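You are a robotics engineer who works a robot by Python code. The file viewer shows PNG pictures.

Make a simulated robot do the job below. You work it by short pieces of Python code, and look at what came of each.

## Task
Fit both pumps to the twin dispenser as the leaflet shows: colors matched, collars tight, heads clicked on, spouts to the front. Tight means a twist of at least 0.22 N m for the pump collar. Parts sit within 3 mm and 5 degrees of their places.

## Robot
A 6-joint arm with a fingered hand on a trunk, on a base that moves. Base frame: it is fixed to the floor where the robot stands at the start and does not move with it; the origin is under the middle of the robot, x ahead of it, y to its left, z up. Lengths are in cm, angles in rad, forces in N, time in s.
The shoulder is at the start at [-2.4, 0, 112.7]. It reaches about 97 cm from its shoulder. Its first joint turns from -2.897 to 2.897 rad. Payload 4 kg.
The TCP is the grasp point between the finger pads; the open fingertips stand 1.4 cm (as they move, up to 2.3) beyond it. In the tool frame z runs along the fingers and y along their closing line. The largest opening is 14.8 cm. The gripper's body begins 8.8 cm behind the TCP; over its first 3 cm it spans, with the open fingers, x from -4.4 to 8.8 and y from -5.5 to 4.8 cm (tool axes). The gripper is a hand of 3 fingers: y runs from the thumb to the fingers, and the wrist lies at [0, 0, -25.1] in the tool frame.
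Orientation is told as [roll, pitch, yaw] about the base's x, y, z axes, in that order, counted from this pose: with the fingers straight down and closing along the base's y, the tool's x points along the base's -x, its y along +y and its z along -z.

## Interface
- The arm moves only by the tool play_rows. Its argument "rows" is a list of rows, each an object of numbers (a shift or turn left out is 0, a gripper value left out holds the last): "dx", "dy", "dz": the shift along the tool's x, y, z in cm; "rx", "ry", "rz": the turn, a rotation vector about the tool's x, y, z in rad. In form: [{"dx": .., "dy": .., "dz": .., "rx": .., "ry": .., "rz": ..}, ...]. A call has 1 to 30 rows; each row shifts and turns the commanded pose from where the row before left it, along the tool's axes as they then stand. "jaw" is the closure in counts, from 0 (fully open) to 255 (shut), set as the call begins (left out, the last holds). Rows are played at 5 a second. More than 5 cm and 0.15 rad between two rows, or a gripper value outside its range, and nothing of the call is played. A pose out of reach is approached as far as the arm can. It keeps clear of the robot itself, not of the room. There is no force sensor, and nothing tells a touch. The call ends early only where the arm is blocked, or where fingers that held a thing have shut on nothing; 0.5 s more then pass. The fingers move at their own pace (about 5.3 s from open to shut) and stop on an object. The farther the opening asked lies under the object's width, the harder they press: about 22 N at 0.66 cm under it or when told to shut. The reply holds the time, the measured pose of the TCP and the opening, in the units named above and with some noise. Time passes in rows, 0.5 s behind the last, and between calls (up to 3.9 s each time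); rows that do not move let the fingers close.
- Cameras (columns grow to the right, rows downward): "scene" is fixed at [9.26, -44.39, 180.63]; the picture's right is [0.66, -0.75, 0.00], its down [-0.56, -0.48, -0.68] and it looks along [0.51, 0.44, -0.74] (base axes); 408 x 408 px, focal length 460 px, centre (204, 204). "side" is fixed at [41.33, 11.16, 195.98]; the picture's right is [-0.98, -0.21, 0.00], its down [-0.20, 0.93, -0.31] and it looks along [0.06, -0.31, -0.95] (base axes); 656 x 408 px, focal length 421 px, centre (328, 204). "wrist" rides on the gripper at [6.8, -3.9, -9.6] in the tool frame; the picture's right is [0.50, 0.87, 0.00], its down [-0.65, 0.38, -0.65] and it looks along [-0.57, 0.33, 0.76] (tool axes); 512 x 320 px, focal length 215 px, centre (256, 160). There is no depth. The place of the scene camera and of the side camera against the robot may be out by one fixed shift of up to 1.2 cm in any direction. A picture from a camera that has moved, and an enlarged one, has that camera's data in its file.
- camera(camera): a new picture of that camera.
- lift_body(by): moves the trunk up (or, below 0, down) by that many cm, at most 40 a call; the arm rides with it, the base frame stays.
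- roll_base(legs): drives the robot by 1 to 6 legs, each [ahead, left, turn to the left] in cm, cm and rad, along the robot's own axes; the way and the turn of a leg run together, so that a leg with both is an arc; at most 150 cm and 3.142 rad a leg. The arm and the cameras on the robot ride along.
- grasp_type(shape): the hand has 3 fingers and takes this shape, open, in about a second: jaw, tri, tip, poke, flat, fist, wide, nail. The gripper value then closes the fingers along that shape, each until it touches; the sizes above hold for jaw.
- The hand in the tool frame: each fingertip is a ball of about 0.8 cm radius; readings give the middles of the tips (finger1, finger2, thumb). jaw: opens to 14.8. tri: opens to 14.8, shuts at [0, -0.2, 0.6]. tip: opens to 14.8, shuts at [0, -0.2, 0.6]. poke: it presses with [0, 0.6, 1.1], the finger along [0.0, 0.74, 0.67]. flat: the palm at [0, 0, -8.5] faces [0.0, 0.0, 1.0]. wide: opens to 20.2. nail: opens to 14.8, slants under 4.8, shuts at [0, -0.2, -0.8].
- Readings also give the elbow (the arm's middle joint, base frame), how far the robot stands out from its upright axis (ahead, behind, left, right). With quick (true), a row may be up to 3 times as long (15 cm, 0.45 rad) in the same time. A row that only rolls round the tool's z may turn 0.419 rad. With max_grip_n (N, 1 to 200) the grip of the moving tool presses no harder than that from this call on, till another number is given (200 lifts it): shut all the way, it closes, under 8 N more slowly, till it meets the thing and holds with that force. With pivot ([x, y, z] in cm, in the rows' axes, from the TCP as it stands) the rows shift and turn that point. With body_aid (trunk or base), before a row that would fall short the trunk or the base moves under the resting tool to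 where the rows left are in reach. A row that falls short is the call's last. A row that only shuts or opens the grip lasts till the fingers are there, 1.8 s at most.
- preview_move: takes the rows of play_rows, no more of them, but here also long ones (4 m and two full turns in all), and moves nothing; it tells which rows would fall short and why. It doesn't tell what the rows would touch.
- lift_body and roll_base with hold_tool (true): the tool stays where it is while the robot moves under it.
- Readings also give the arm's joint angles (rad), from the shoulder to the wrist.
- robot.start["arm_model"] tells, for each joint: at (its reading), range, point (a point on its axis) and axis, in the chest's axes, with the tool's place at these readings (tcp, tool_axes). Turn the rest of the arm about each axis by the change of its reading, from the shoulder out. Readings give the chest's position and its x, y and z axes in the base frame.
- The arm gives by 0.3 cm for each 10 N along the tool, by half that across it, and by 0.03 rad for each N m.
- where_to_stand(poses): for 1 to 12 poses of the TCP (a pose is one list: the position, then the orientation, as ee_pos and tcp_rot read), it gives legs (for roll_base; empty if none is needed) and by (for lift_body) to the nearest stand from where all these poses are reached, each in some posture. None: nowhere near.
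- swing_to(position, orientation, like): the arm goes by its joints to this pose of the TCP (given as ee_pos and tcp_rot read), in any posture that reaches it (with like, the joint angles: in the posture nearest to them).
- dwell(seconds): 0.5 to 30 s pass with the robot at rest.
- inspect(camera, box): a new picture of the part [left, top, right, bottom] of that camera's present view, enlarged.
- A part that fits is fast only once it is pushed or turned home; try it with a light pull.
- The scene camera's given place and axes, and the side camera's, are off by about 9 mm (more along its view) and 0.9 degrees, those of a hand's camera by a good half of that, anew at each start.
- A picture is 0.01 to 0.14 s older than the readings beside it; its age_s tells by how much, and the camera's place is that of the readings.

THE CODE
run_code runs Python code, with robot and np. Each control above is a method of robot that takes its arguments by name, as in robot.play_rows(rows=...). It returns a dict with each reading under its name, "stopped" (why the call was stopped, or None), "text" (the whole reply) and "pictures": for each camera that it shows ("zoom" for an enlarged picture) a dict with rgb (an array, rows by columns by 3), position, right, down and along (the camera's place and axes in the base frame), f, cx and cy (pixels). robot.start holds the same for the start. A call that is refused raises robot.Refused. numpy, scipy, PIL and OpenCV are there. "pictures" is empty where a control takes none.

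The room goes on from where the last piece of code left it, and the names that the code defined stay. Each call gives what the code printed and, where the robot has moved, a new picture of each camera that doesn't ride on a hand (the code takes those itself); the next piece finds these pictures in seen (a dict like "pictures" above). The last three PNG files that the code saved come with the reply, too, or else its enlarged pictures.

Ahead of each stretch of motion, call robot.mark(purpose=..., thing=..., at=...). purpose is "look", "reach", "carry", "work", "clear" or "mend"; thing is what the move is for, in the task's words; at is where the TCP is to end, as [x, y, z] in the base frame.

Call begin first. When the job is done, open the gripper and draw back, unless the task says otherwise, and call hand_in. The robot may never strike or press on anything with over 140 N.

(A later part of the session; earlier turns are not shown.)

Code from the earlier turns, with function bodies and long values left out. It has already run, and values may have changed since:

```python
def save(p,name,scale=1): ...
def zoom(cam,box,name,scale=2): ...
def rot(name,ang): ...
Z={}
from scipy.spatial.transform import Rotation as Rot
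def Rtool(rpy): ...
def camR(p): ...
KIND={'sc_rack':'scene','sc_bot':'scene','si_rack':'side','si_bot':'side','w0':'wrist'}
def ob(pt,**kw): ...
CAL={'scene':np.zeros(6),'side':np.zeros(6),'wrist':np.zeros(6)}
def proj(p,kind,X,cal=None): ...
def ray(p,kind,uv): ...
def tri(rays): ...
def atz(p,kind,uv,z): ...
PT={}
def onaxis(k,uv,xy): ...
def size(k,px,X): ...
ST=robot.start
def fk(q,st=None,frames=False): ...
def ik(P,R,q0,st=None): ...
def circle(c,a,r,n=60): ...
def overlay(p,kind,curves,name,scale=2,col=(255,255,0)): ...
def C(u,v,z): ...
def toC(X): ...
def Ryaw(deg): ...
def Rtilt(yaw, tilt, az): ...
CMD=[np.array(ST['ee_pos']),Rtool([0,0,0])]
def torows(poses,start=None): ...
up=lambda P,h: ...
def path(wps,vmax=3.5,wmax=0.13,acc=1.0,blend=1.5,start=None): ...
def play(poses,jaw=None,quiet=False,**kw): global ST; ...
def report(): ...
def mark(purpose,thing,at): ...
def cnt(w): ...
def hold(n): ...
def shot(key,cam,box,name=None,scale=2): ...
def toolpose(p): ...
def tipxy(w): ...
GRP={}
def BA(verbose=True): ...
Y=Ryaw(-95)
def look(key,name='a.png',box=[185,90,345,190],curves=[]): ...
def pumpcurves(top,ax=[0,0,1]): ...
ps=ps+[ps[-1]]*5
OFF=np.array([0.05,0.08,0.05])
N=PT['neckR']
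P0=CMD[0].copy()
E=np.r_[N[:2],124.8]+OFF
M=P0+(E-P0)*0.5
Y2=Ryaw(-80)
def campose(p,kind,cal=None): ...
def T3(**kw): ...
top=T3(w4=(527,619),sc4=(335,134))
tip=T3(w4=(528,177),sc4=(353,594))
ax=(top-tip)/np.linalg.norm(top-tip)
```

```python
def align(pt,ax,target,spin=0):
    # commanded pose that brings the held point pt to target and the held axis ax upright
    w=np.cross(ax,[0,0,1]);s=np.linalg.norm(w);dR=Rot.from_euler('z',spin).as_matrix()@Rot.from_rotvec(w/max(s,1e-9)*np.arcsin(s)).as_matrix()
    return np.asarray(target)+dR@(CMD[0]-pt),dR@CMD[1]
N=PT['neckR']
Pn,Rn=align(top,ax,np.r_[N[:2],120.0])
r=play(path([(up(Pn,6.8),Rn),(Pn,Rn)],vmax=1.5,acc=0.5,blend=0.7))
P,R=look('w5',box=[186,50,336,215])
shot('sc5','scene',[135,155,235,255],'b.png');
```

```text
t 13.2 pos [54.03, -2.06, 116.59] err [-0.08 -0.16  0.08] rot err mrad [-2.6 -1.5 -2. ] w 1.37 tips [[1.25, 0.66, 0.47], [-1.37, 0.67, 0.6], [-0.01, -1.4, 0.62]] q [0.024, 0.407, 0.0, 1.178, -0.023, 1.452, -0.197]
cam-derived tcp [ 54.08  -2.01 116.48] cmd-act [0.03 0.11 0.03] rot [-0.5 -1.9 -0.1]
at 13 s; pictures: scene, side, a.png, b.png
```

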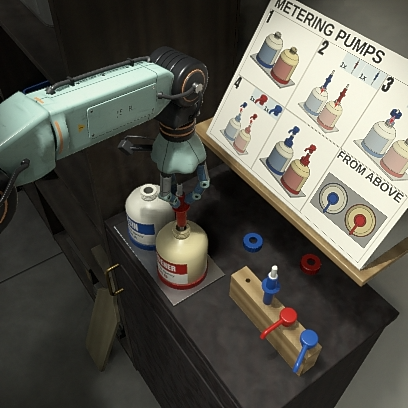

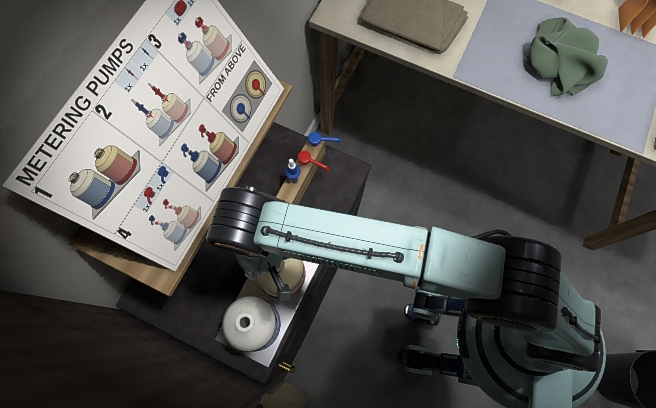

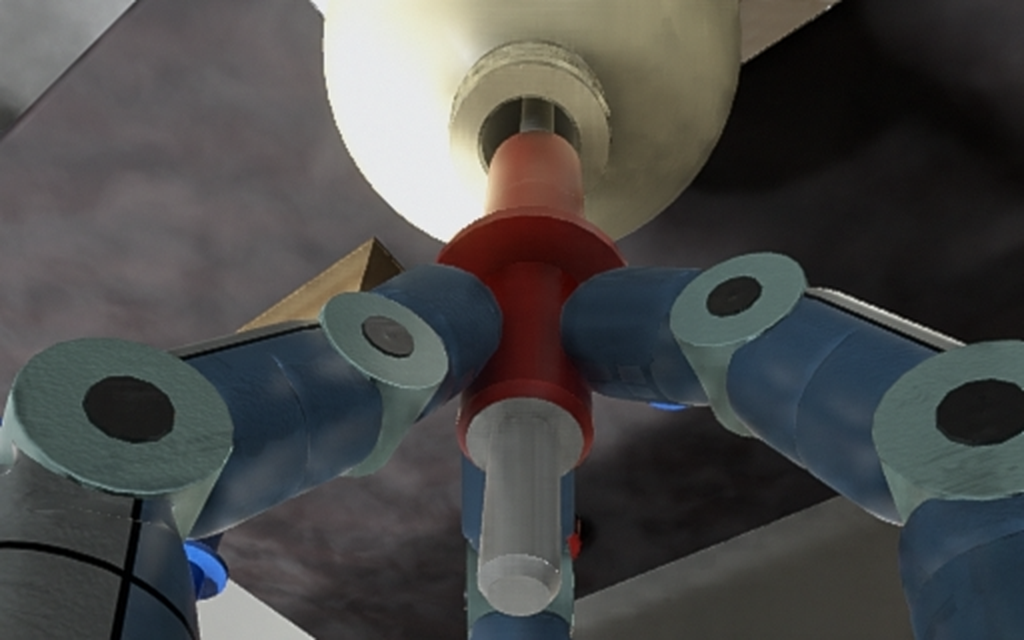

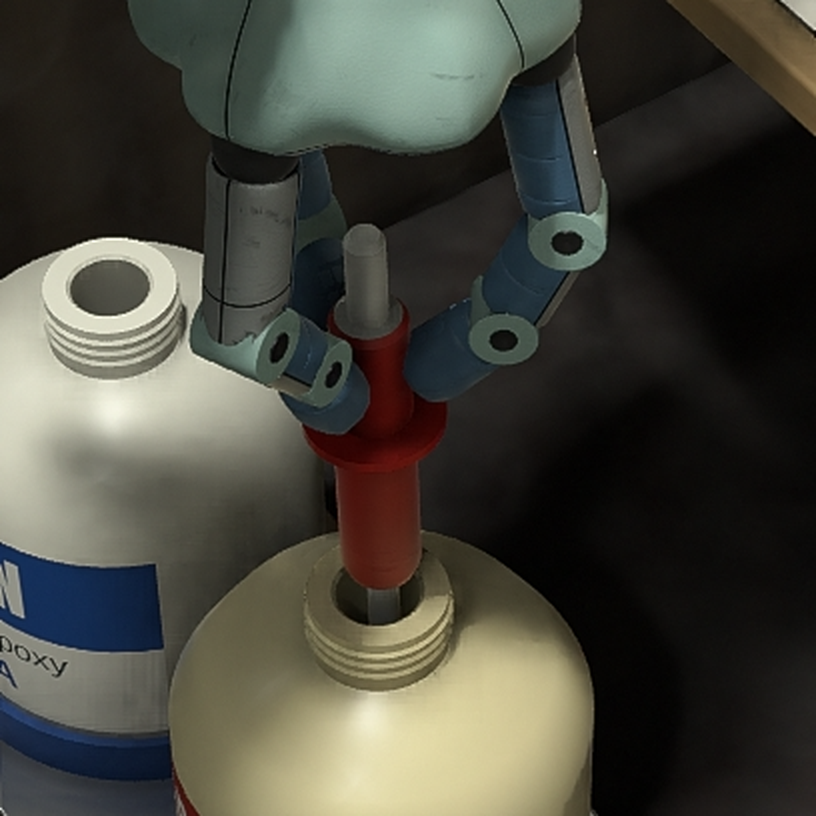

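```python
top=T3(w5=(519,594),sc5=(364,238));nk=T3(w5=(529,143),sc5=(378.5,590));print(top,nk)
def plane(k,a,b):
    o,d1=ray(Z[k],KIND[k],np.array(a)/2);o,d2=ray(Z[k],KIND[k],np.array(b)/2);n=np.cross(d1,d2);return n/np.linalg.norm(n)
def axis2(k1,a1,b1,k2,a2,b2):
    a=np.cross(plane(k1,a1,b1),plane(k2,a2,b2));a/=np.linalg.norm(a);return a*np.sign(a[2])
ax=axis2('w5',(519,594),(537.5,115),'sc5',(364,238),(383.5,605));print(np.degrees(ax[:2]))
Pn,Rn=align(top,ax,np.r_[nk[:2],113.5])
r=play(path([(up(Pn,6.1),Rn),(Pn,Rn)],vmax=0.9,acc=0.2,blend=0.2))
P,R=look('w6',box=[186,50,336,215])
shot('sc6','scene',[135,165,235,265],'b.png');
```

```text
miss [0.064, 0.064]
  miss [0.086, 0.086]
[ 54.03  -2.05 120.03] [ 54.08  -2.02 107.57]
[-1.21 -0.18]
t 16.0 pos [54.14, -2.04, 110.26] err [ 0.05 -0.16  0.28] rot err mrad [ 2.7 -5.9 -1.3] w 1.42 tips [[1.2, 0.55, 0.47], [-1.38, 0.62, 0.49], [-0.01, -1.4, 0.62]] q [0.024, 0.445, 0.0, 1.299, -0.023, 1.312, -0.194]
cam-derived tcp [ 54.09  -2.07 110.25] cmd-act [-0.    0.19 -0.27] rot [ 3.7 -3.5  0.8]
at 16 s; pictures: scene, side, a.png, b.png
```

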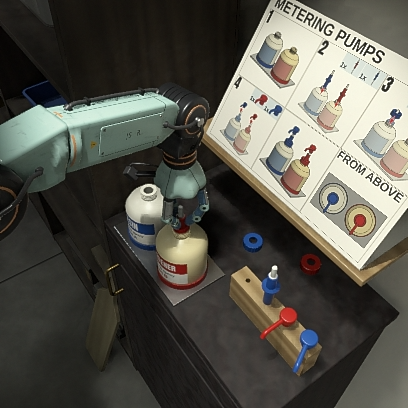

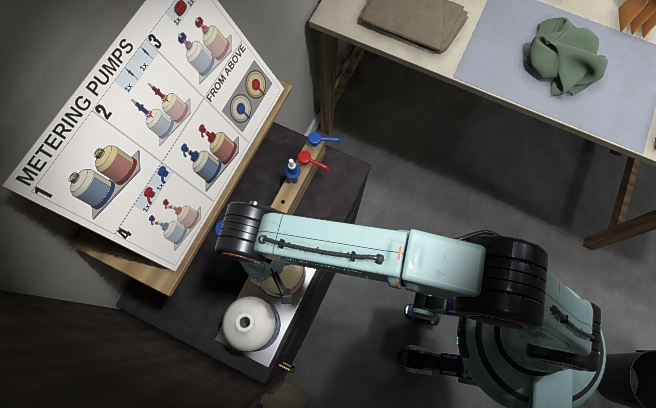

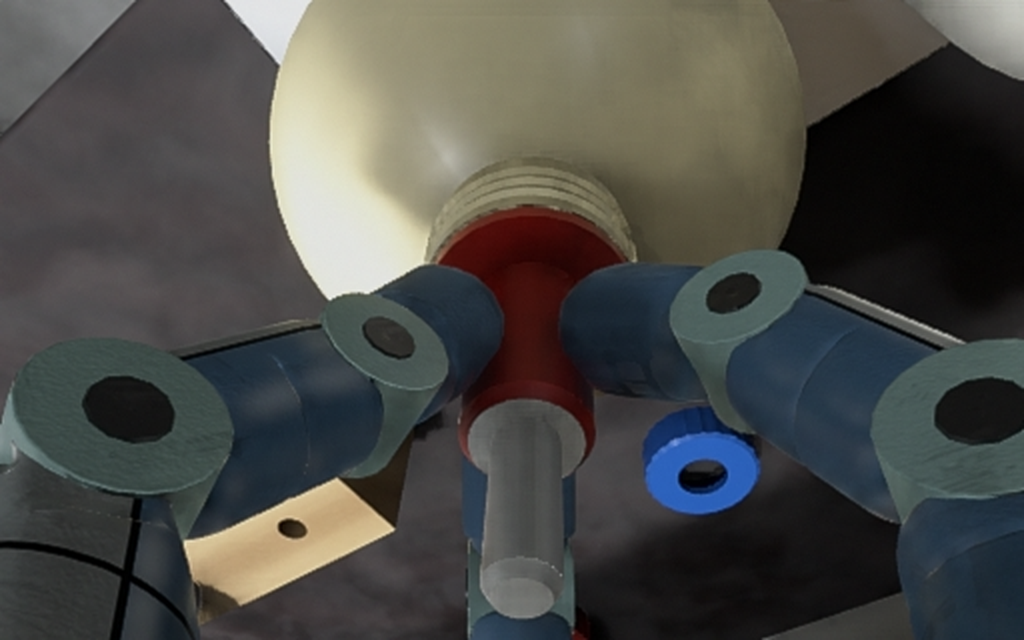

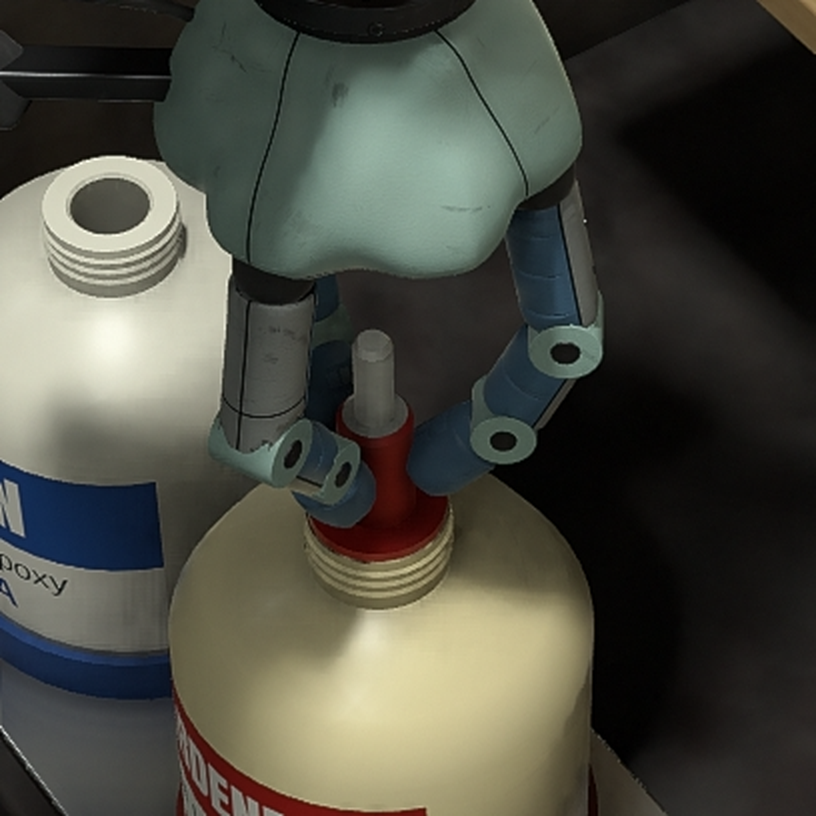

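```python
OFF=np.array([0.0,0.1,0.05])
P0=CMD[0].copy();U=np.r_[P0[:2],117.5]
mark('clear','red pump',U)
r=play(hold(1),jaw=cnt(4.0))
Y=Ryaw(-100);G=np.r_[PT['stemB'][:2],108.7]
mark('reach','blue pump',G)
r=play(path([(U,CMD[1]),(np.r_[G[:2],116.5]+OFF,Y),(G+OFF,Y)],vmax=2.8,acc=0.7,blend=2.2))
P,R=look('w7',curves=pumpcurves(PT['stemB']))
```

```text
t 17.5 pos [54.11, -1.97, 109.94] err [ 0.02 -0.09 -0.04] rot err mrad [ 1.5 -5.1  1.7] w 3.97 tips [[2.44, 1.35, 0.62], [-2.42, 1.35, 0.52], [0.08, -2.8, 0.62]] q [0.026, 0.447, 0.0, 1.302, -0.023, 1.309, -0.194]
t 21.3 pos [55.48, -23.45, 108.55] err [-0.12 -0.09 -0.2 ] rot err mrad [-0.5  3.1 -1.7] w 3.95 tips [[2.44, 1.35, 0.62], [-2.42, 1.35, 0.52], [0.08, -2.8, 0.62]] q [0.405, 0.616, 0.0, 1.063, 0.052, 1.344, -0.237]
cam-derived tcp [ 55.54 -23.51 108.51] cmd-act [0.06 0.15 0.24] rot [ 1.5  4.  -1.9]
at 21 s; pictures: scene, side, a.png
```

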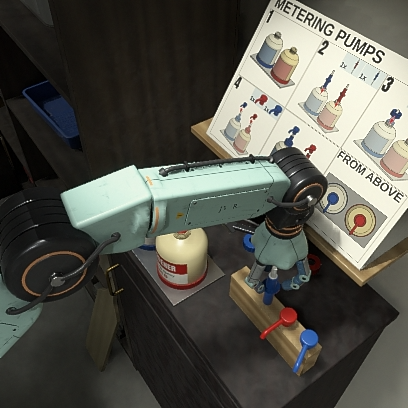

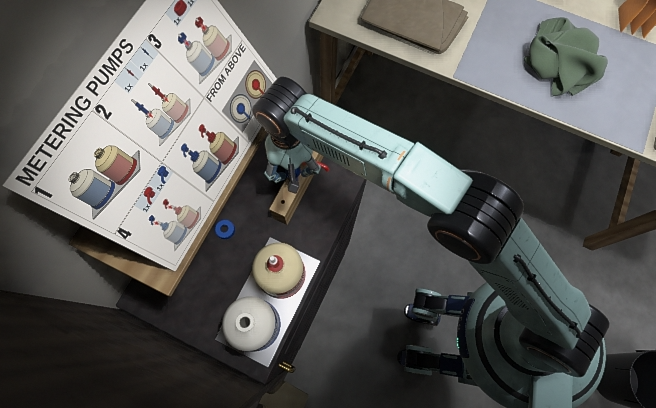

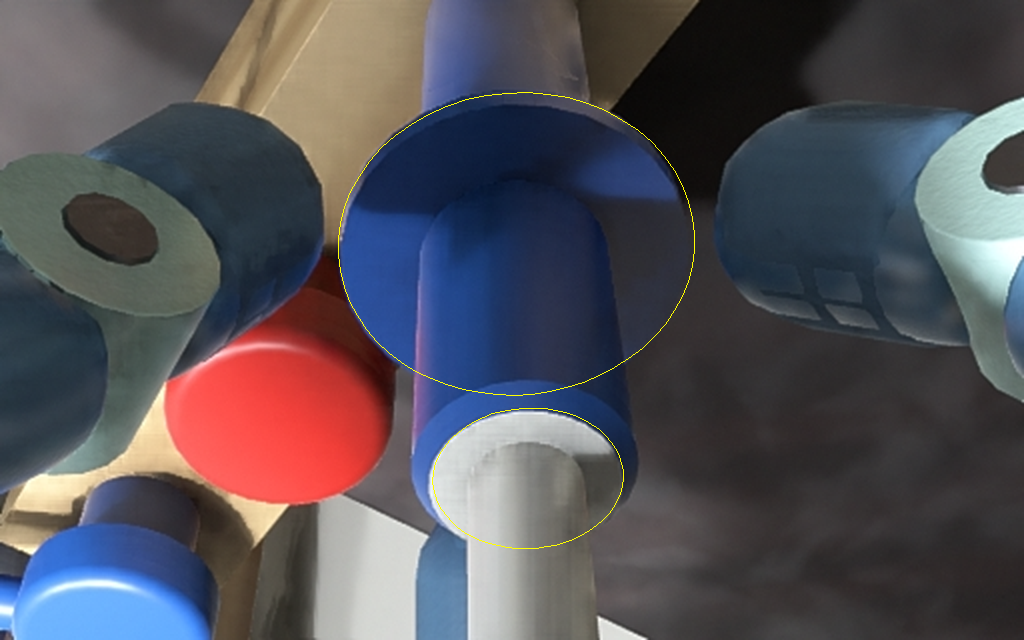

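```python
r=play(hold(1),jaw=255,max_grip_n=18)
assert 1.1<r['gripper_width']<1.9
N=PT['neckB'];mark('carry','blue pump',up(N,2.7))
P0=CMD[0].copy();E=np.r_[N[:2],124.2]+OFF
r=play(path([(up(P0,11),Y),(C(58.3,0,124.2),Ryaw(-95)),(C(57,12.5,124.2),Ryaw(-83)),(E,Ryaw(-72))],vmax=2.6,acc=0.5,blend=3.5))
P,R=look('w8',box=[176,10,346,220])
shot('sc8','scene',[90,95,210,215],'b.png');
```

```text
t 23.0 pos [55.47, -23.45, 108.57] err [-0.13 -0.09 -0.18] rot err mrad [-0.5  3.1 -1.7] w 1.35 tips [[1.18, 0.56, 0.48], [-1.5, 0.87, 0.54], [0.01, -1.16, 0.48]] q [0.405, 0.616, 0.0, 1.063, 0.052, 1.344, -0.237]
t 28.0 pos [57.21, 10.68, 124.31] err [-0.   -0.01  0.06] rot err mrad [ 1.9 -2.5 -2.4] w 1.4 tips [[1.23, 0.7, 0.67], [-1.5, 0.87, 0.54], [0.01, -1.16, 0.48]] q [-0.192, 0.592, 0.0, 0.634, -0.024, 1.785, -0.126]
cam-derived tcp [ 57.18  10.63 124.31] cmd-act [ 0.03  0.06 -0.06] rot [ 4.3 -0.7 -3.3]
at 28 s; pictures: scene, side, a.png, b.png
```

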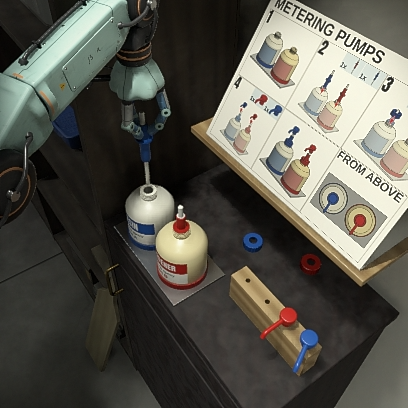

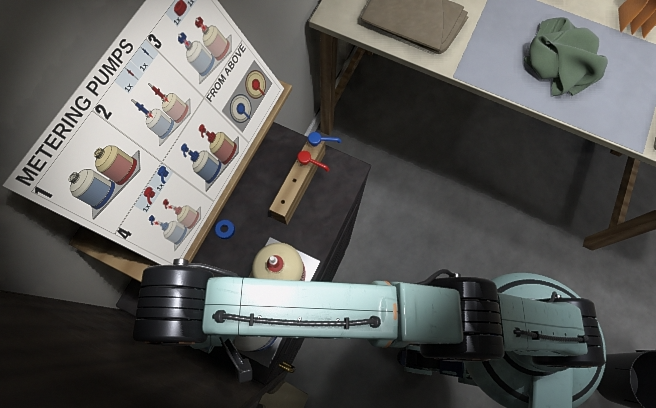

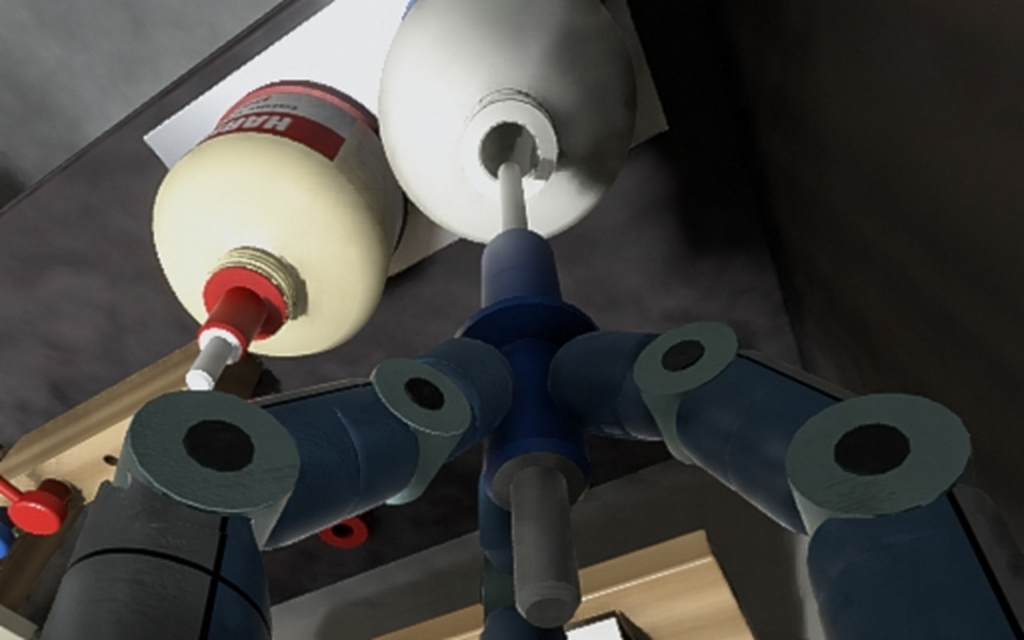

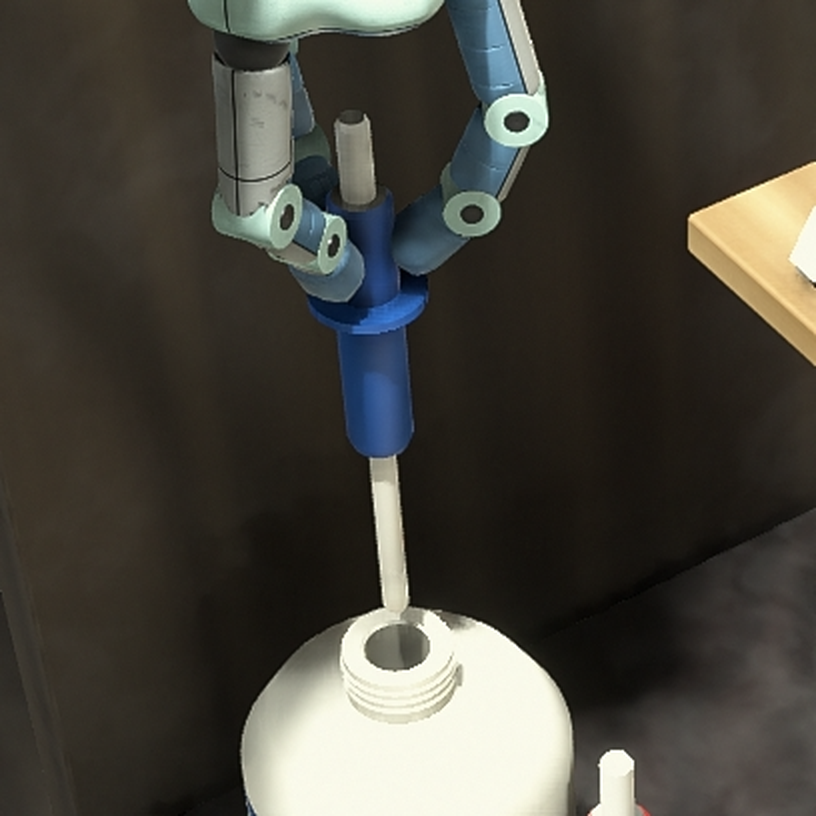

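```python
ob('neckB',w8=(508.5,151),sc8=(397.5,647));ob('plFR',w8=(144,138));ob('topR',w8=(198.5,382),sc8=(617,760));ob('shL',w8=(713,557),sc8=(690,215))
BA(['neckR','neckB','topR','shL'])
top=T3(w8=(549,611),sc8=(352,117));tip=T3(w8=(509.5,173),sc8=(395.5,600))
ax=(top-tip)/np.linalg.norm(top-tip);print(top,tip,np.linalg.norm(top-tip),np.degrees(ax[:2]))
N=PT['neckB'];assert np.linalg.norm((tip-N)[:2])<0.5
Pn,Rn=align(top,ax,np.r_[N[:2],120.0])
r=play(path([(Pn,Rn)],vmax=1.5,acc=0.5,blend=0.7))
P,R=look('w9',box=[186,50,336,215])
shot('sc9','scene',[100,120,200,220],'b.png');
```

```text
neckB [ 57.16  10.61 107.52] [ 53.04  23.8  107.52] [0.09 0.09 0.12]
neckR [ 54.13  -2.02 107.54] [ 53.08  10.82 107.54] [0.07 0.07 0.11]
shL [ 69.58   9.   118.53] [ 65.49  25.17 118.53] [0.1  0.09 0.12]
topR [ 54.16  -1.97 113.73] [ 53.1   10.86 113.73] [0.08 0.08 0.11]
scene [ 0.81 -0.7   1.69] [ 0.05  0.77 -0.41]
side [0.16 0.05 1.3 ] [-0.29  0.61 -0.36]
wrist [-0.55  0.01  0.46] [-0.25  0.08 -0.18]
[ 13.77 -40.26 133.32] [ 0.   -0.01 -0.  ] [-0.22 -0.31  0.19]
[ 48.18 -11.7  126.6 ] [-0.02 -0.03 -0.01] [ 0.34  0.45 -0.27]
[ 49.23   3.97 134.46] [ 0.01 -0.02 -0.01] [-0.01  0.37  0.15]
[ 51.33  15.9  133.97] [0.01 0.03 0.02] [-0.34 -0.03 -0.1 ]
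rms 0.40107570124943936 []
[ 0.24 -0.68 -0.95 -0.51  0.24  1.32 -0.39  0.85  0.6  -0.39  0.52  0.17 -0.8   0.38]
  miss [0.021, 0.021]
  miss [0.007, 0.007]
[ 57.53  10.61 128.04] [ 57.23  10.53 109.66] 18.389597589827343 [0.94 0.25]
t 30.0 pos [56.8, 10.55, 116.3] err [-0.1  -0.16  0.1 ] rot err mrad [ 4.7 -1.6 -1.4] w 1.4 tips [[1.09, 0.73, 0.6], [-1.5, 0.87, 0.54], [0.01, -1.16, 0.48]] q [-0.188, 0.494, 0.0, 1.042, -0.021, 1.457, -0.122]
cam-derived tcp [ 56.8  10.4 116.2] cmd-act [0.1  0.31 0.01] rot [ 2.4 -0.8 -4.7]
at 30 s; pictures: scene, side, a.png, b.png
```

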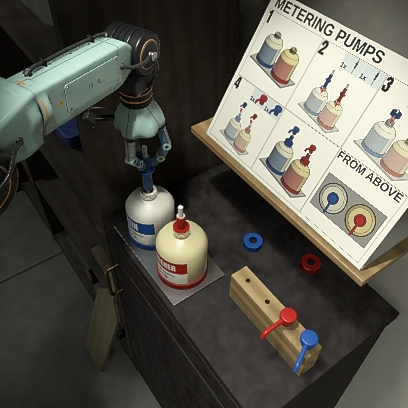

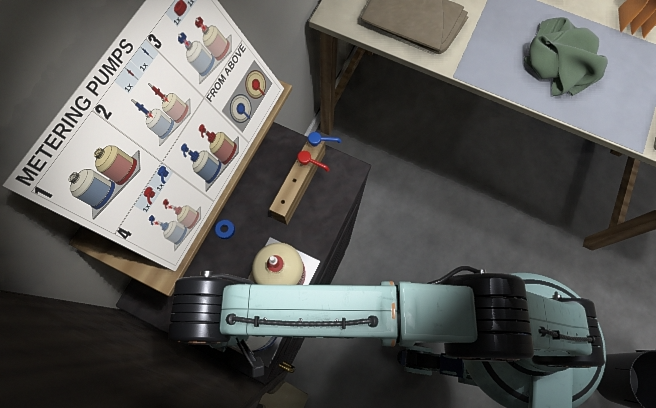

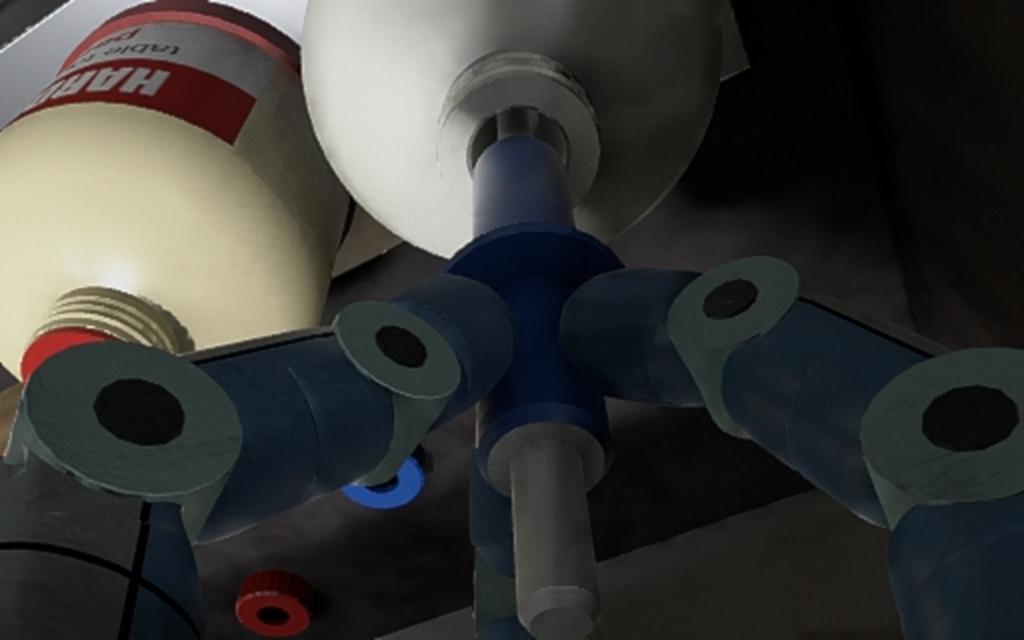

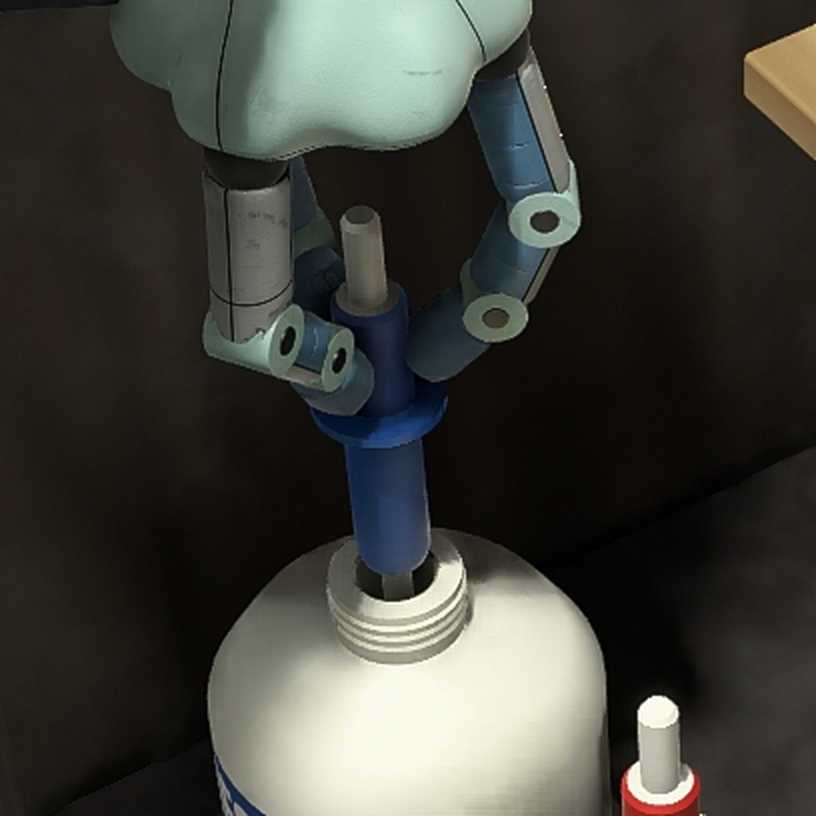

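```python
r=play(path([(CMD[0]+[0.02,0.03,-6.35],CMD[1])],vmax=0.9,acc=0.25))
P,R=look('w10',box=[186,50,336,215])
shot('sc10','scene',[100,130,200,230],'b.png');
```

```text
t 32.7 pos [56.83, 10.62, 110.07] err [-0.09 -0.12  0.22] rot err mrad [ 3.4 -4.2 -1.4] w 1.31 tips [[1.22, 0.71, 0.62], [-1.53, 0.92, 0.45], [-0.01, -1.05, 0.49]] q [-0.187, 0.51, 0.0, 1.196, -0.021, 1.288, -0.12]
cam-derived tcp [ 56.88  10.52 109.95] cmd-act [ 0.04  0.22 -0.1 ] rot [ 5.4 -0.5 -4.7]
at 33 s; pictures: scene, side, a.png, b.png
```

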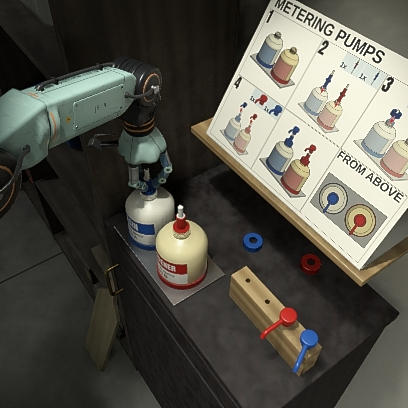

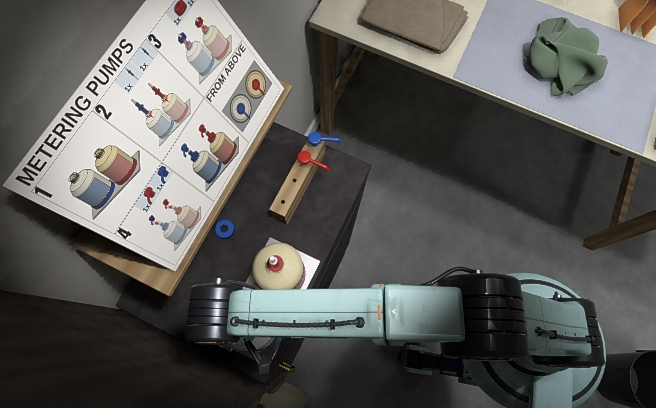

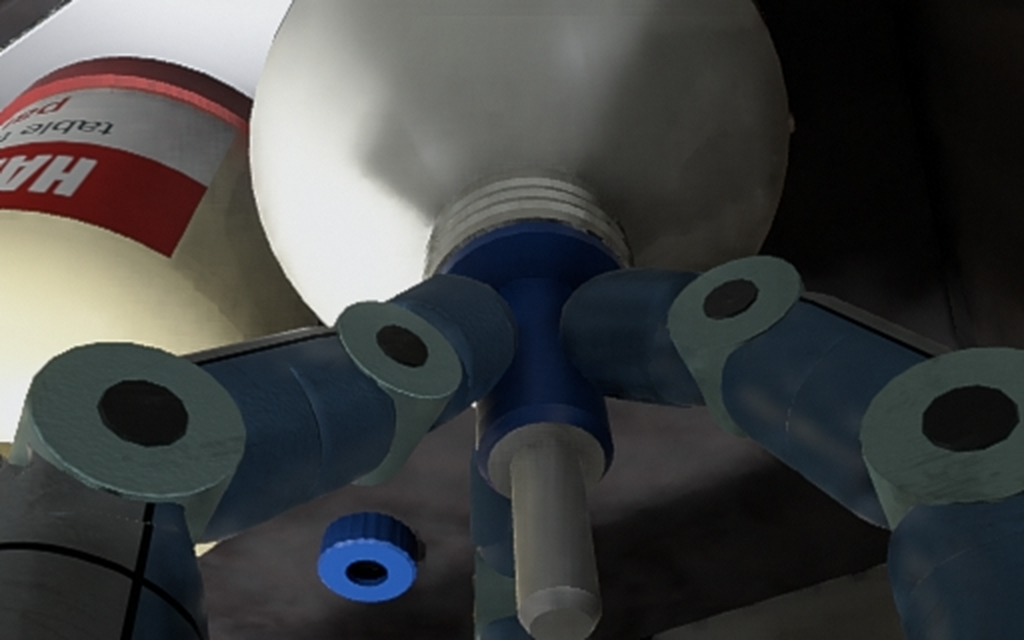

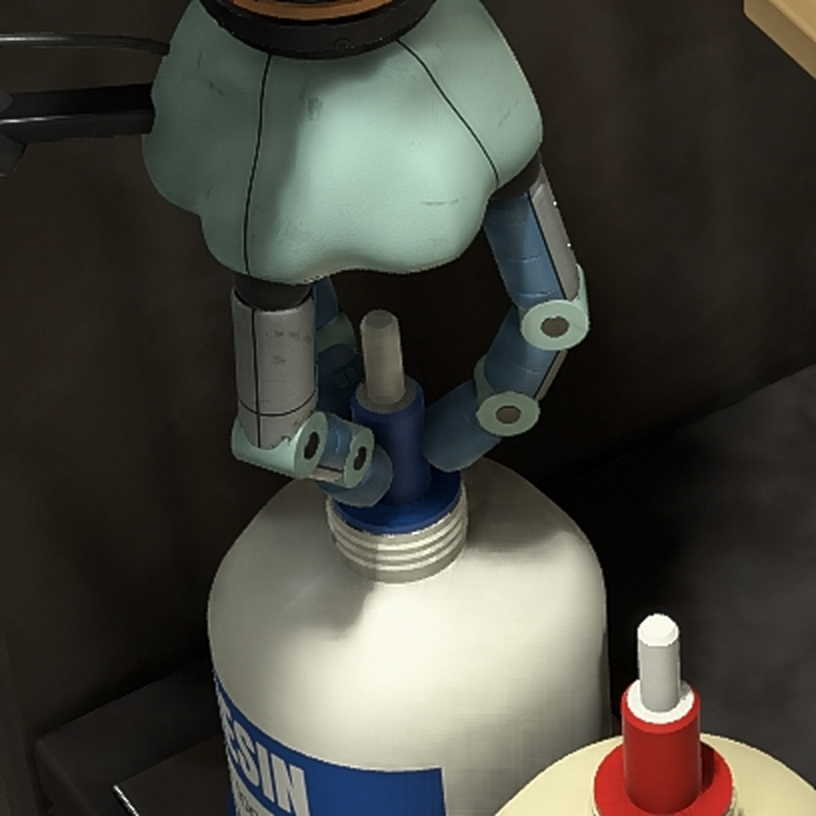

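```python
def bright(key,name,g=0.5,scale=2,curves=[]):
    p=dict(Z[key]);p['rgb']=(255*(np.asarray(p['rgb'])/255.)**g).astype(np.uint8);overlay(p,KIND[key],curves,name,scale)
shot('sc11','scene',[30,100,230,300]);shot('si11','side',[0,250,330,408]);shot('w11','wrist',None)
cv=[C(u,34.2,92.6) for u in (45,55,65,75,85)]
bright('sc11','a.png',curves=cv);bright('si11','b.png',curves=cv);bright('w11','c.png',0.6,curves=cv)
```

```text
at 33 s; pictures: a.png, b.png, c.png
```

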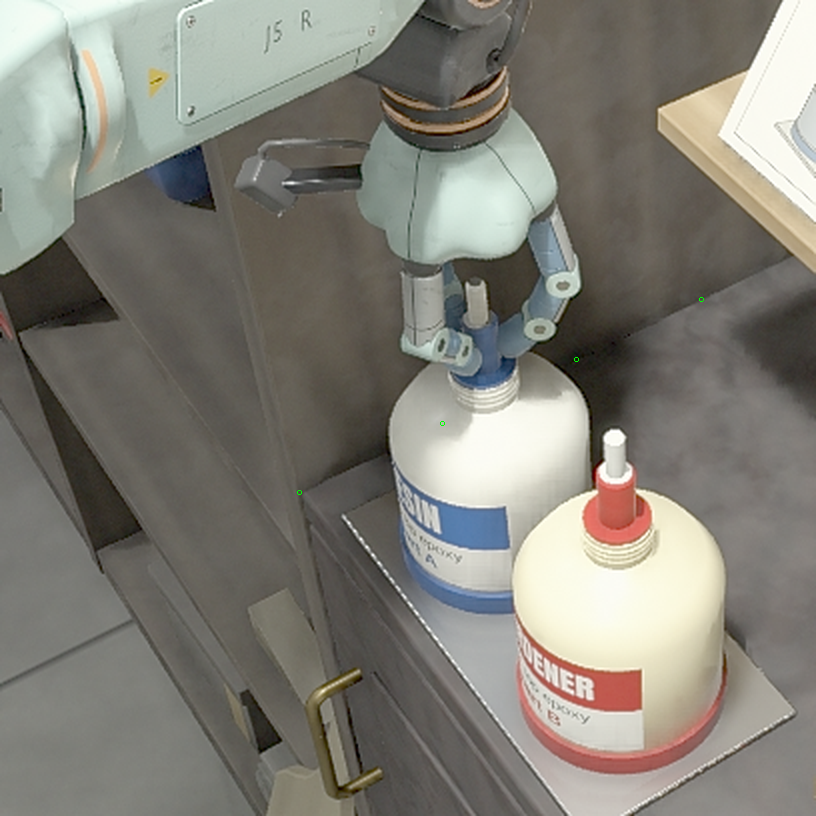

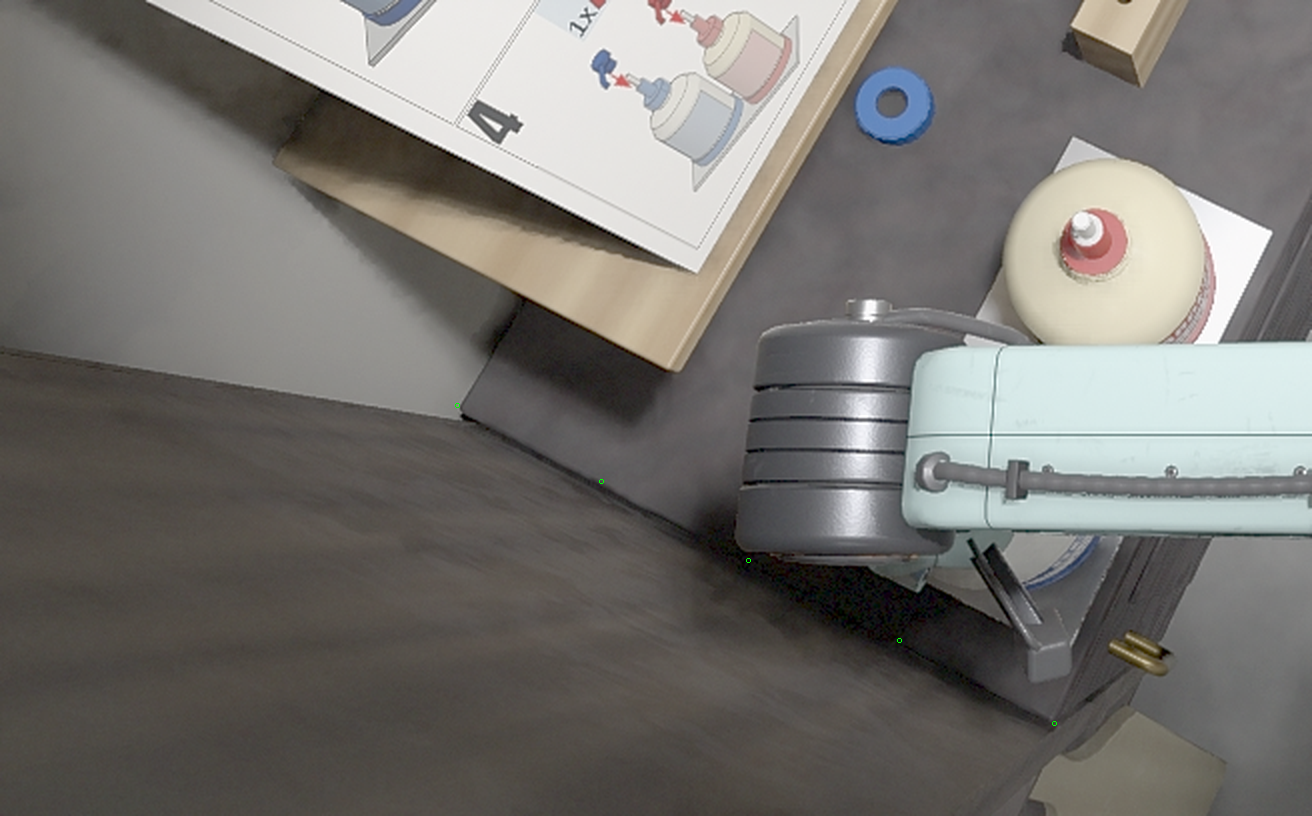

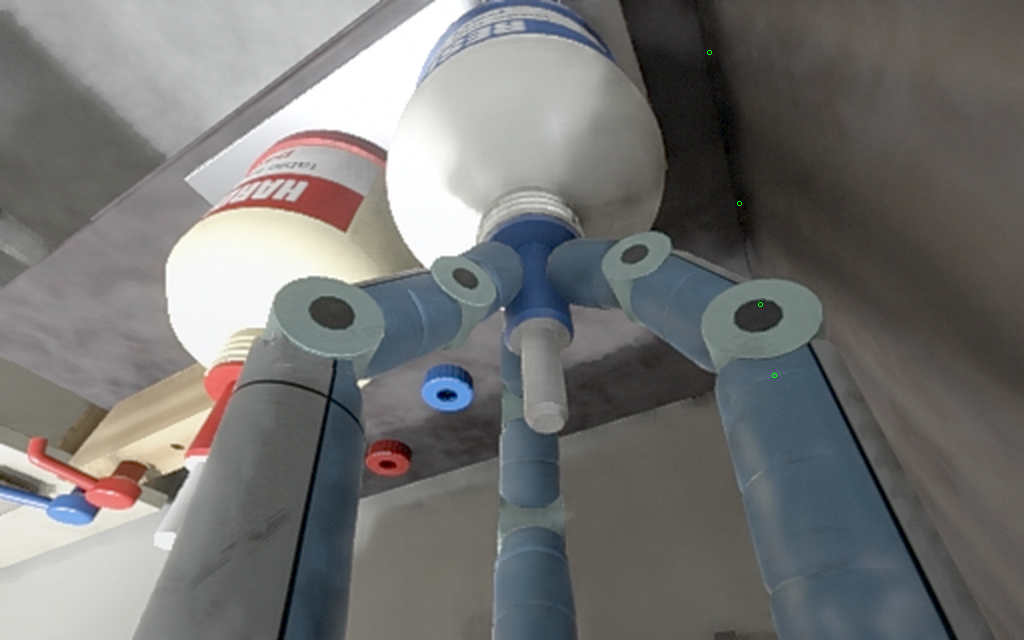

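```python
print('cam outer radius',np.linalg.norm((atz(Z['si11'],'side',(1048/2,681/2),120.6)-P)[:2]))
def sdbox(X,lo,hi):
    d=np.maximum(np.array(lo)-X,X-np.array(hi));return np.linalg.norm(np.maximum(d,0),axis=1)+np.minimum(d.max(1),0)
def sdcyl(X,c,r,z0,z1):
    d=np.c_[np.linalg.norm(X[:,:2]-c[:2],axis=1)-r,np.maximum(z0-X[:,2],X[:,2]-z1)];return np.linalg.norm(np.maximum(d,0),axis=1)+np.minimum(d.max(1),0)
ENV={'shelf':lambda X:sdbox(X,[65.3,-22.8,116.6],[88,25.3,118.7]),
 'leaflet':lambda X:np.maximum.reduce([-(X[:,0]-66.3)*.87+(X[:,2]-119)*.49,118.7-X[:,2],X[:,1]-21.3,-21.2-X[:,1]]),
 'rack':lambda X:sdbox(X,[57.5,-22.8,90],[61.7,-0.6,100.6]),'cab':lambda X:sdbox(X,[43,34.3,0],[90,80,200]),'top':lambda X:sdbox(X,[44.7,-25,0],[85,34.3,92.55]),'wall':lambda X:86-X[:,0]}
for k in 'RB':
    c=toC(PT['neck'+k])
    ENV['bottle'+k]=lambda X,c=c:np.minimum.reduce([sdcyl(X,c,5.8,90,103.3),sdcyl(X,c,4.8,90,104.6),sdcyl(X,c,3.2,90,105.6),sdcyl(X,c,1.9,90,107.9)])
    ENV['pump'+k]=lambda X,c=c:np.minimum(sdcyl(X,c,.9,90,111.3),sdcyl(X,c,.5,90,113.8))
    ENV['head'+k]=lambda X,c=toC(PT['head'+k]):sdcyl(X,c,1.6,100,103.4)
def body(P,R,w,q):
    S=[];L=[]
    def add(pts,r,l):
        for p in np.atleast_2d(pts): S.append(np.r_[p,r]);L.append(l)
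    for i,a in enumerate(np.radians([30,150,270])):
        e=np.array([np.cos(a),np.sin(a),0]);ch=[e*3.8+[0,0,-9],e*min(6.4,4.75+.18*w)+[0,0,-4.5],e*(2.7+.39*w)+[0,0,-1.4]]
        for j in range(2): add([P+R@(ch[j]+(ch[j+1]-ch[j])*t) for t in np.linspace(0,1,5)],1.15,'finger%d'%i)
        add(P+R@(e*(w/2+.8)+[0,0,.6]),.8,'tip%d'%i)
    for z,r in [(-8.6,0.1),(-8.6,2),(-8.8,4.6),(-11,4.8),(-13.6,4.3),(-16,3.3),(-18,3.9),(-20,3.9),(-22,3.9)]: add(circle(P+R[:,2]*z,R[:,2],r,25),0,'hand')
    add(P+R@[7.15,-4.13,-10.4],1.6,'cam');add(P+R@[5.3,-3.06,-11.8],1.3,'cam')
    _,_,F=fk(q,frames=True);W=P-R[:,2]*25.1;a=F[5][1]
    for s in (-4.8,0,4.8): add(circle(W+a*s,a,3.6,25),0,'drum')
    add([W-F[4][1]*t for t in np.arange(6,34,2)],4.5,'forearm')
    return np.array(S),L
def check(poses,w,q=None,skip=(),show=True,held=None):
    q=np.array(q if q is not None else ST['joint angles']);best={};Q=[]
    for i,(P,R) in enumerate(poses):
        q,e=ik(P,R,q);Q.append(q);S,L=body(P,R,w,q)
        if held is not None: S=np.r_[S,np.c_[P+held@R.T,np.zeros(len(held))]];L=L+['held']*len(held)
        X=toC(S[:,:3])
        for n,f in ENV.items():
            if n in skip: continue
            d=f(X)-S[:,3];j=d.argmin()
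            if n not in best or d[j]<best[n][0]: best[n]=(round(float(d[j]),2),L[j],i)
    Q=np.array(Q)
    if show: print(len(poses),{k:v for k,v in best.items() if v[0]<4},'\n  q',Q[-1],'min',Q.min(0),'max',Q.max(0),'step',np.abs(np.diff(Q,axis=0)).max(0) if len(Q)>1 else '')
    return Q[-1]
# pinch between finger 2 and the thumb; finger 1 is the upper one
E1=np.array([np.cos(np.pi/6),.5,0]);PIN=-E1*1.78+[0,0,.6]
def pinch(X,tilt,az):
    R=Rtilt(az-150,tilt,az);return np.asarray(X)-R@PIN,R
for n,ts,azs in [('colB',(27,30,33),(-13.6,-5,5)),('colR',(42,44,46),(-17,-5))]:
    for t in ts:
        for az in azs:
            print(n,t,az,end=' ');check([pinch(np.r_[PT[n][:2],93.65],t,az)],6,q=[0.2,.8,0,1.3,0,.3,1.2])
```

```text
cam outer radius 10.369476717534653
colB 27 -13.6 1 {'shelf': (0.23, 'hand', 0), 'leaflet': (0.92, 'drum', 0), 'top': (0.25, 'tip1', 0), 'pumpR': (3.49, 'drum', 0)} 
  q [ 0.12  0.79  0.    1.2  -0.08  0.55  1.23] min [ 0.12  0.79  0.    1.2  -0.08  0.55  1.23] max [ 0.12  0.79  0.    1.2  -0.08  0.55  1.23] step 
colB 27 -5 1 {'shelf': (0.24, 'hand', 0), 'leaflet': (1.1, 'drum', 0), 'top': (0.25, 'tip1', 0)} 
  q [0.14 0.79 0.   1.21 0.08 0.55 0.95] min [0.14 0.79 0.   1.21 0.08 0.55 0.95] max [0.14 0.79 0.   1.21 0.08 0.55 0.95] step 
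colB 27 5 1 {'shelf': (0.24, 'hand', 0), 'leaflet': (0.67, 'drum', 0), 'top': (0.25, 'tip1', 0)} 
  q [0.17 0.8  0.   1.19 0.25 0.58 0.62] min [0.17 0.8  0.   1.19 0.25 0.58 0.62] max [0.17 0.8  0.   1.19 0.25 0.58 0.62] step 
colB 30 -13.6 1 {'shelf': (1.13, 'hand', 0), 'leaflet': (1.36, 'drum', 0), 'top': (0.24, 'tip1', 0), 'bottleR': (3.36, 'hand', 0), 'pumpR': (2.01, 'drum', 0)} 
  q [ 0.11  0.76  0.    1.27 -0.11  0.46  1.27] min [ 0.11  0.76  0.    1.27 -0.11  0.46  1.27] max [ 0.11  0.76  0.    1.27 -0.11  0.46  1.27] step 
colB 30 -5 1 {'shelf': (1.03, 'hand', 0), 'leaflet': (1.9, 'drum', 0), 'top': (0.24, 'tip1', 0), 'bottleR': (3.64, 'hand', 0), 'pumpR': (3.04, 'drum', 0)} 
  q [0.14 0.76 0.   1.28 0.1  0.45 0.92] min [0.14 0.76 0.   1.28 0.1  0.45 0.92] max [0.14 0.76 0.   1.28 0.1  0.45 0.92] step 
colB 30 5 1 {'shelf': (0.77, 'hand', 0), 'leaflet': (1.27, 'drum', 0), 'top': (0.24, 'tip1', 0)} 
  q [0.17 0.77 0.   1.26 0.32 0.49 0.55] min [0.17 0.77 0.   1.26 0.32 0.49 0.55] max [0.17 0.77 0.   1.26 0.32 0.49 0.55] step 
colB 33 -13.6 1 {'shelf': (2.34, 'hand', 0), 'leaflet': (2.03, 'drum', 0), 'top': (0.23, 'tip1', 0), 'bottleR': (2.66, 'hand', 0), 'pumpR': (0.56, 'drum', 0)} 
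  q [ 0.11  0.74  0.    1.34 -0.16  0.36  1.32] min [ 0.11  0.74  0.    1.34 -0.16  0.36  1.32] max [ 0.11  0.74  0.    1.34 -0.16  0.36  1.32] step 
colB 33 -5 1 {'shelf': (2.22, 'hand', 0), 'leaflet': (2.59, 'drum', 0), 'top': (0.23, 'tip1', 0), 'bottleR': (3.0, 'hand', 0), 'pumpR': (1.9, 'drum', 0)} 
  q [0.14 0.74 0.   1.34 0.13 0.35 0.89] min [0.14 0.74 0.   1.34 0.13 0.35 0.89] max [0.14 0.74 0.   1.34 0.13 0.35 0.89] step 
colB 33 5 1 {'shelf': (1.84, 'hand', 0), 'leaflet': (1.76, 'drum', 0), 'rack': (3.81, 'hand', 0), 'top': (0.23, 'tip1', 0), 'bottleR': (3.59, 'hand', 0)} 
  q [0.18 0.75 0.   1.33 0.42 0.41 0.45] min [0.18 0.75 0.   1.33 0.42 0.41 0.45] max [0.18 0.75 0.   1.33 0.42 0.41 0.45] step 
colR 42 -17 1 {'shelf': (0.52, 'drum', 0), 'leaflet': (1.43, 'drum', 0), 'top': (0.22, 'tip1', 0), 'wall': (3.55, 'tip0', 0)} 
  q [0.3  0.86 0.   1.17 0.11 0.25 0.97] min [0.3  0.86 0.   1.17 0.11 0.25 0.97] max [0.3  0.86 0.   1.17 0.11 0.25 0.97] step 
colR 42 -5 1 {'shelf': (-0.79, 'drum', 0), 'leaflet': (0.58, 'drum', 0), 'top': (0.22, 'tip1', 0), 'wall': (3.59, 'tip0', 0)} 
  q [0.35 0.88 0.   1.15 0.66 0.34 0.25] min [0.35 0.88 0.   1.15 0.66 0.34 0.25] max [0.35 0.88 0.   1.15 0.66 0.34 0.25] step 
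colR 44 -17 1 {'shelf': (1.18, 'drum', 0), 'leaflet': (1.91, 'drum', 0), 'top': (0.22, 'tip2', 0), 'wall': (3.69, 'tip0', 0)} 
  q [0.3  0.85 0.   1.22 0.14 0.18 0.94] min [0.3  0.85 0.   1.22 0.14 0.18 0.94] max [0.3  0.85 0.   1.22 0.14 0.18 0.94] step 
colR 44 -5 1 {'shelf': (-0.25, 'drum', 0), 'leaflet': (0.76, 'drum', 0), 'top': (0.22, 'tip1', 0), 'wall': (3.73, 'tip0', 0)} 
  q [0.35 0.87 0.   1.19 0.81 0.29 0.1 ] min [0.35 0.87 0.   1.19 0.81 0.29 0.1 ] max [0.35 0.87 0.   1.19 0.81 0.29 0.1 ] step 
colR 46 -17 1 {'shelf': (1.79, 'drum', 0), 'leaflet': (2.33, 'drum', 0), 'top': (0.21, 'tip1', 0), 'wall': (3.82, 'tip0', 0)} 
  q [0.3  0.84 0.   1.25 0.2  0.12 0.87] min [0.3  0.84 0.   1.25 0.2  0.12 0.87] max [0.3  0.84 0.   1.25 0.2  0.12 0.87] step 
colR 46 -5 1 {'shelf': (0.25, 'drum', 0), 'leaflet': (1.42, 'drum', 0), 'top': (0.21, 'tip1', 0), 'wall': (3.86, 'tip0', 0)} 
  q [ 0.35  0.86  0.    1.23  1.01  0.26 -0.1 ] min [ 0.35  0.86  0.    1.23  1.01  0.26 -0.1 ] max [ 0.35  0.86  0.    1.23  1.01  0.26 -0.1 ] step
at 33 s; pictures: none, as the robot has not moved
```

```python
P0=CMD[0].copy();U=np.r_[P0[:2],117.8]
XB=np.r_[PT['colB'][:2],93.65]
wps=[(U,CMD[1]),(C(53.5,12,118),Rtilt(-108,3,-6)),(C(55.5,3,116),Rtilt(-143,12,-6)),(C(62.5,3,105.5),Rtilt(-156,26,-6)),pinch(XB+[-1.2,0,3.5],32,-6)]
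ps=path(wps,vmax=2.6,wmax=0.14,acc=0.6,blend=3)
check(ps,7.2)
print(robot.preview_move(rows=torows(ps))['text'])
```

```text
26 {'shelf': (0.73, 'finger0', 17), 'leaflet': (0.62, 'finger0', 16), 'rack': (1.62, 'finger1', 20), 'cab': (3.27, 'finger0', 0), 'top': (3.58, 'tip1', 25), 'bottleR': (0.97, 'finger2', 19), 'pumpR': (1.95, 'finger2', 17), 'bottleB': (2.08, 'tip1', 0), 'pumpB': (2.44, 'tip1', 0)} 
  q [0.14 0.67 0.   1.37 0.08 0.42 0.95] min [-0.19  0.29  0.    1.02 -0.02  0.42 -0.13] max [0.21 0.67 0.   1.56 0.12 1.48 0.95] step [0.04 0.06 0.   0.06 0.02 0.11 0.1 ]
every row is in reach
fingertips at the last pose, as now bent (base frame): [[71.8, -10.1, 98.9], [69.7, -11.4, 97.8], [70.2, -9.0, 97.9]]
at 33 s; pictures: scene, side
```

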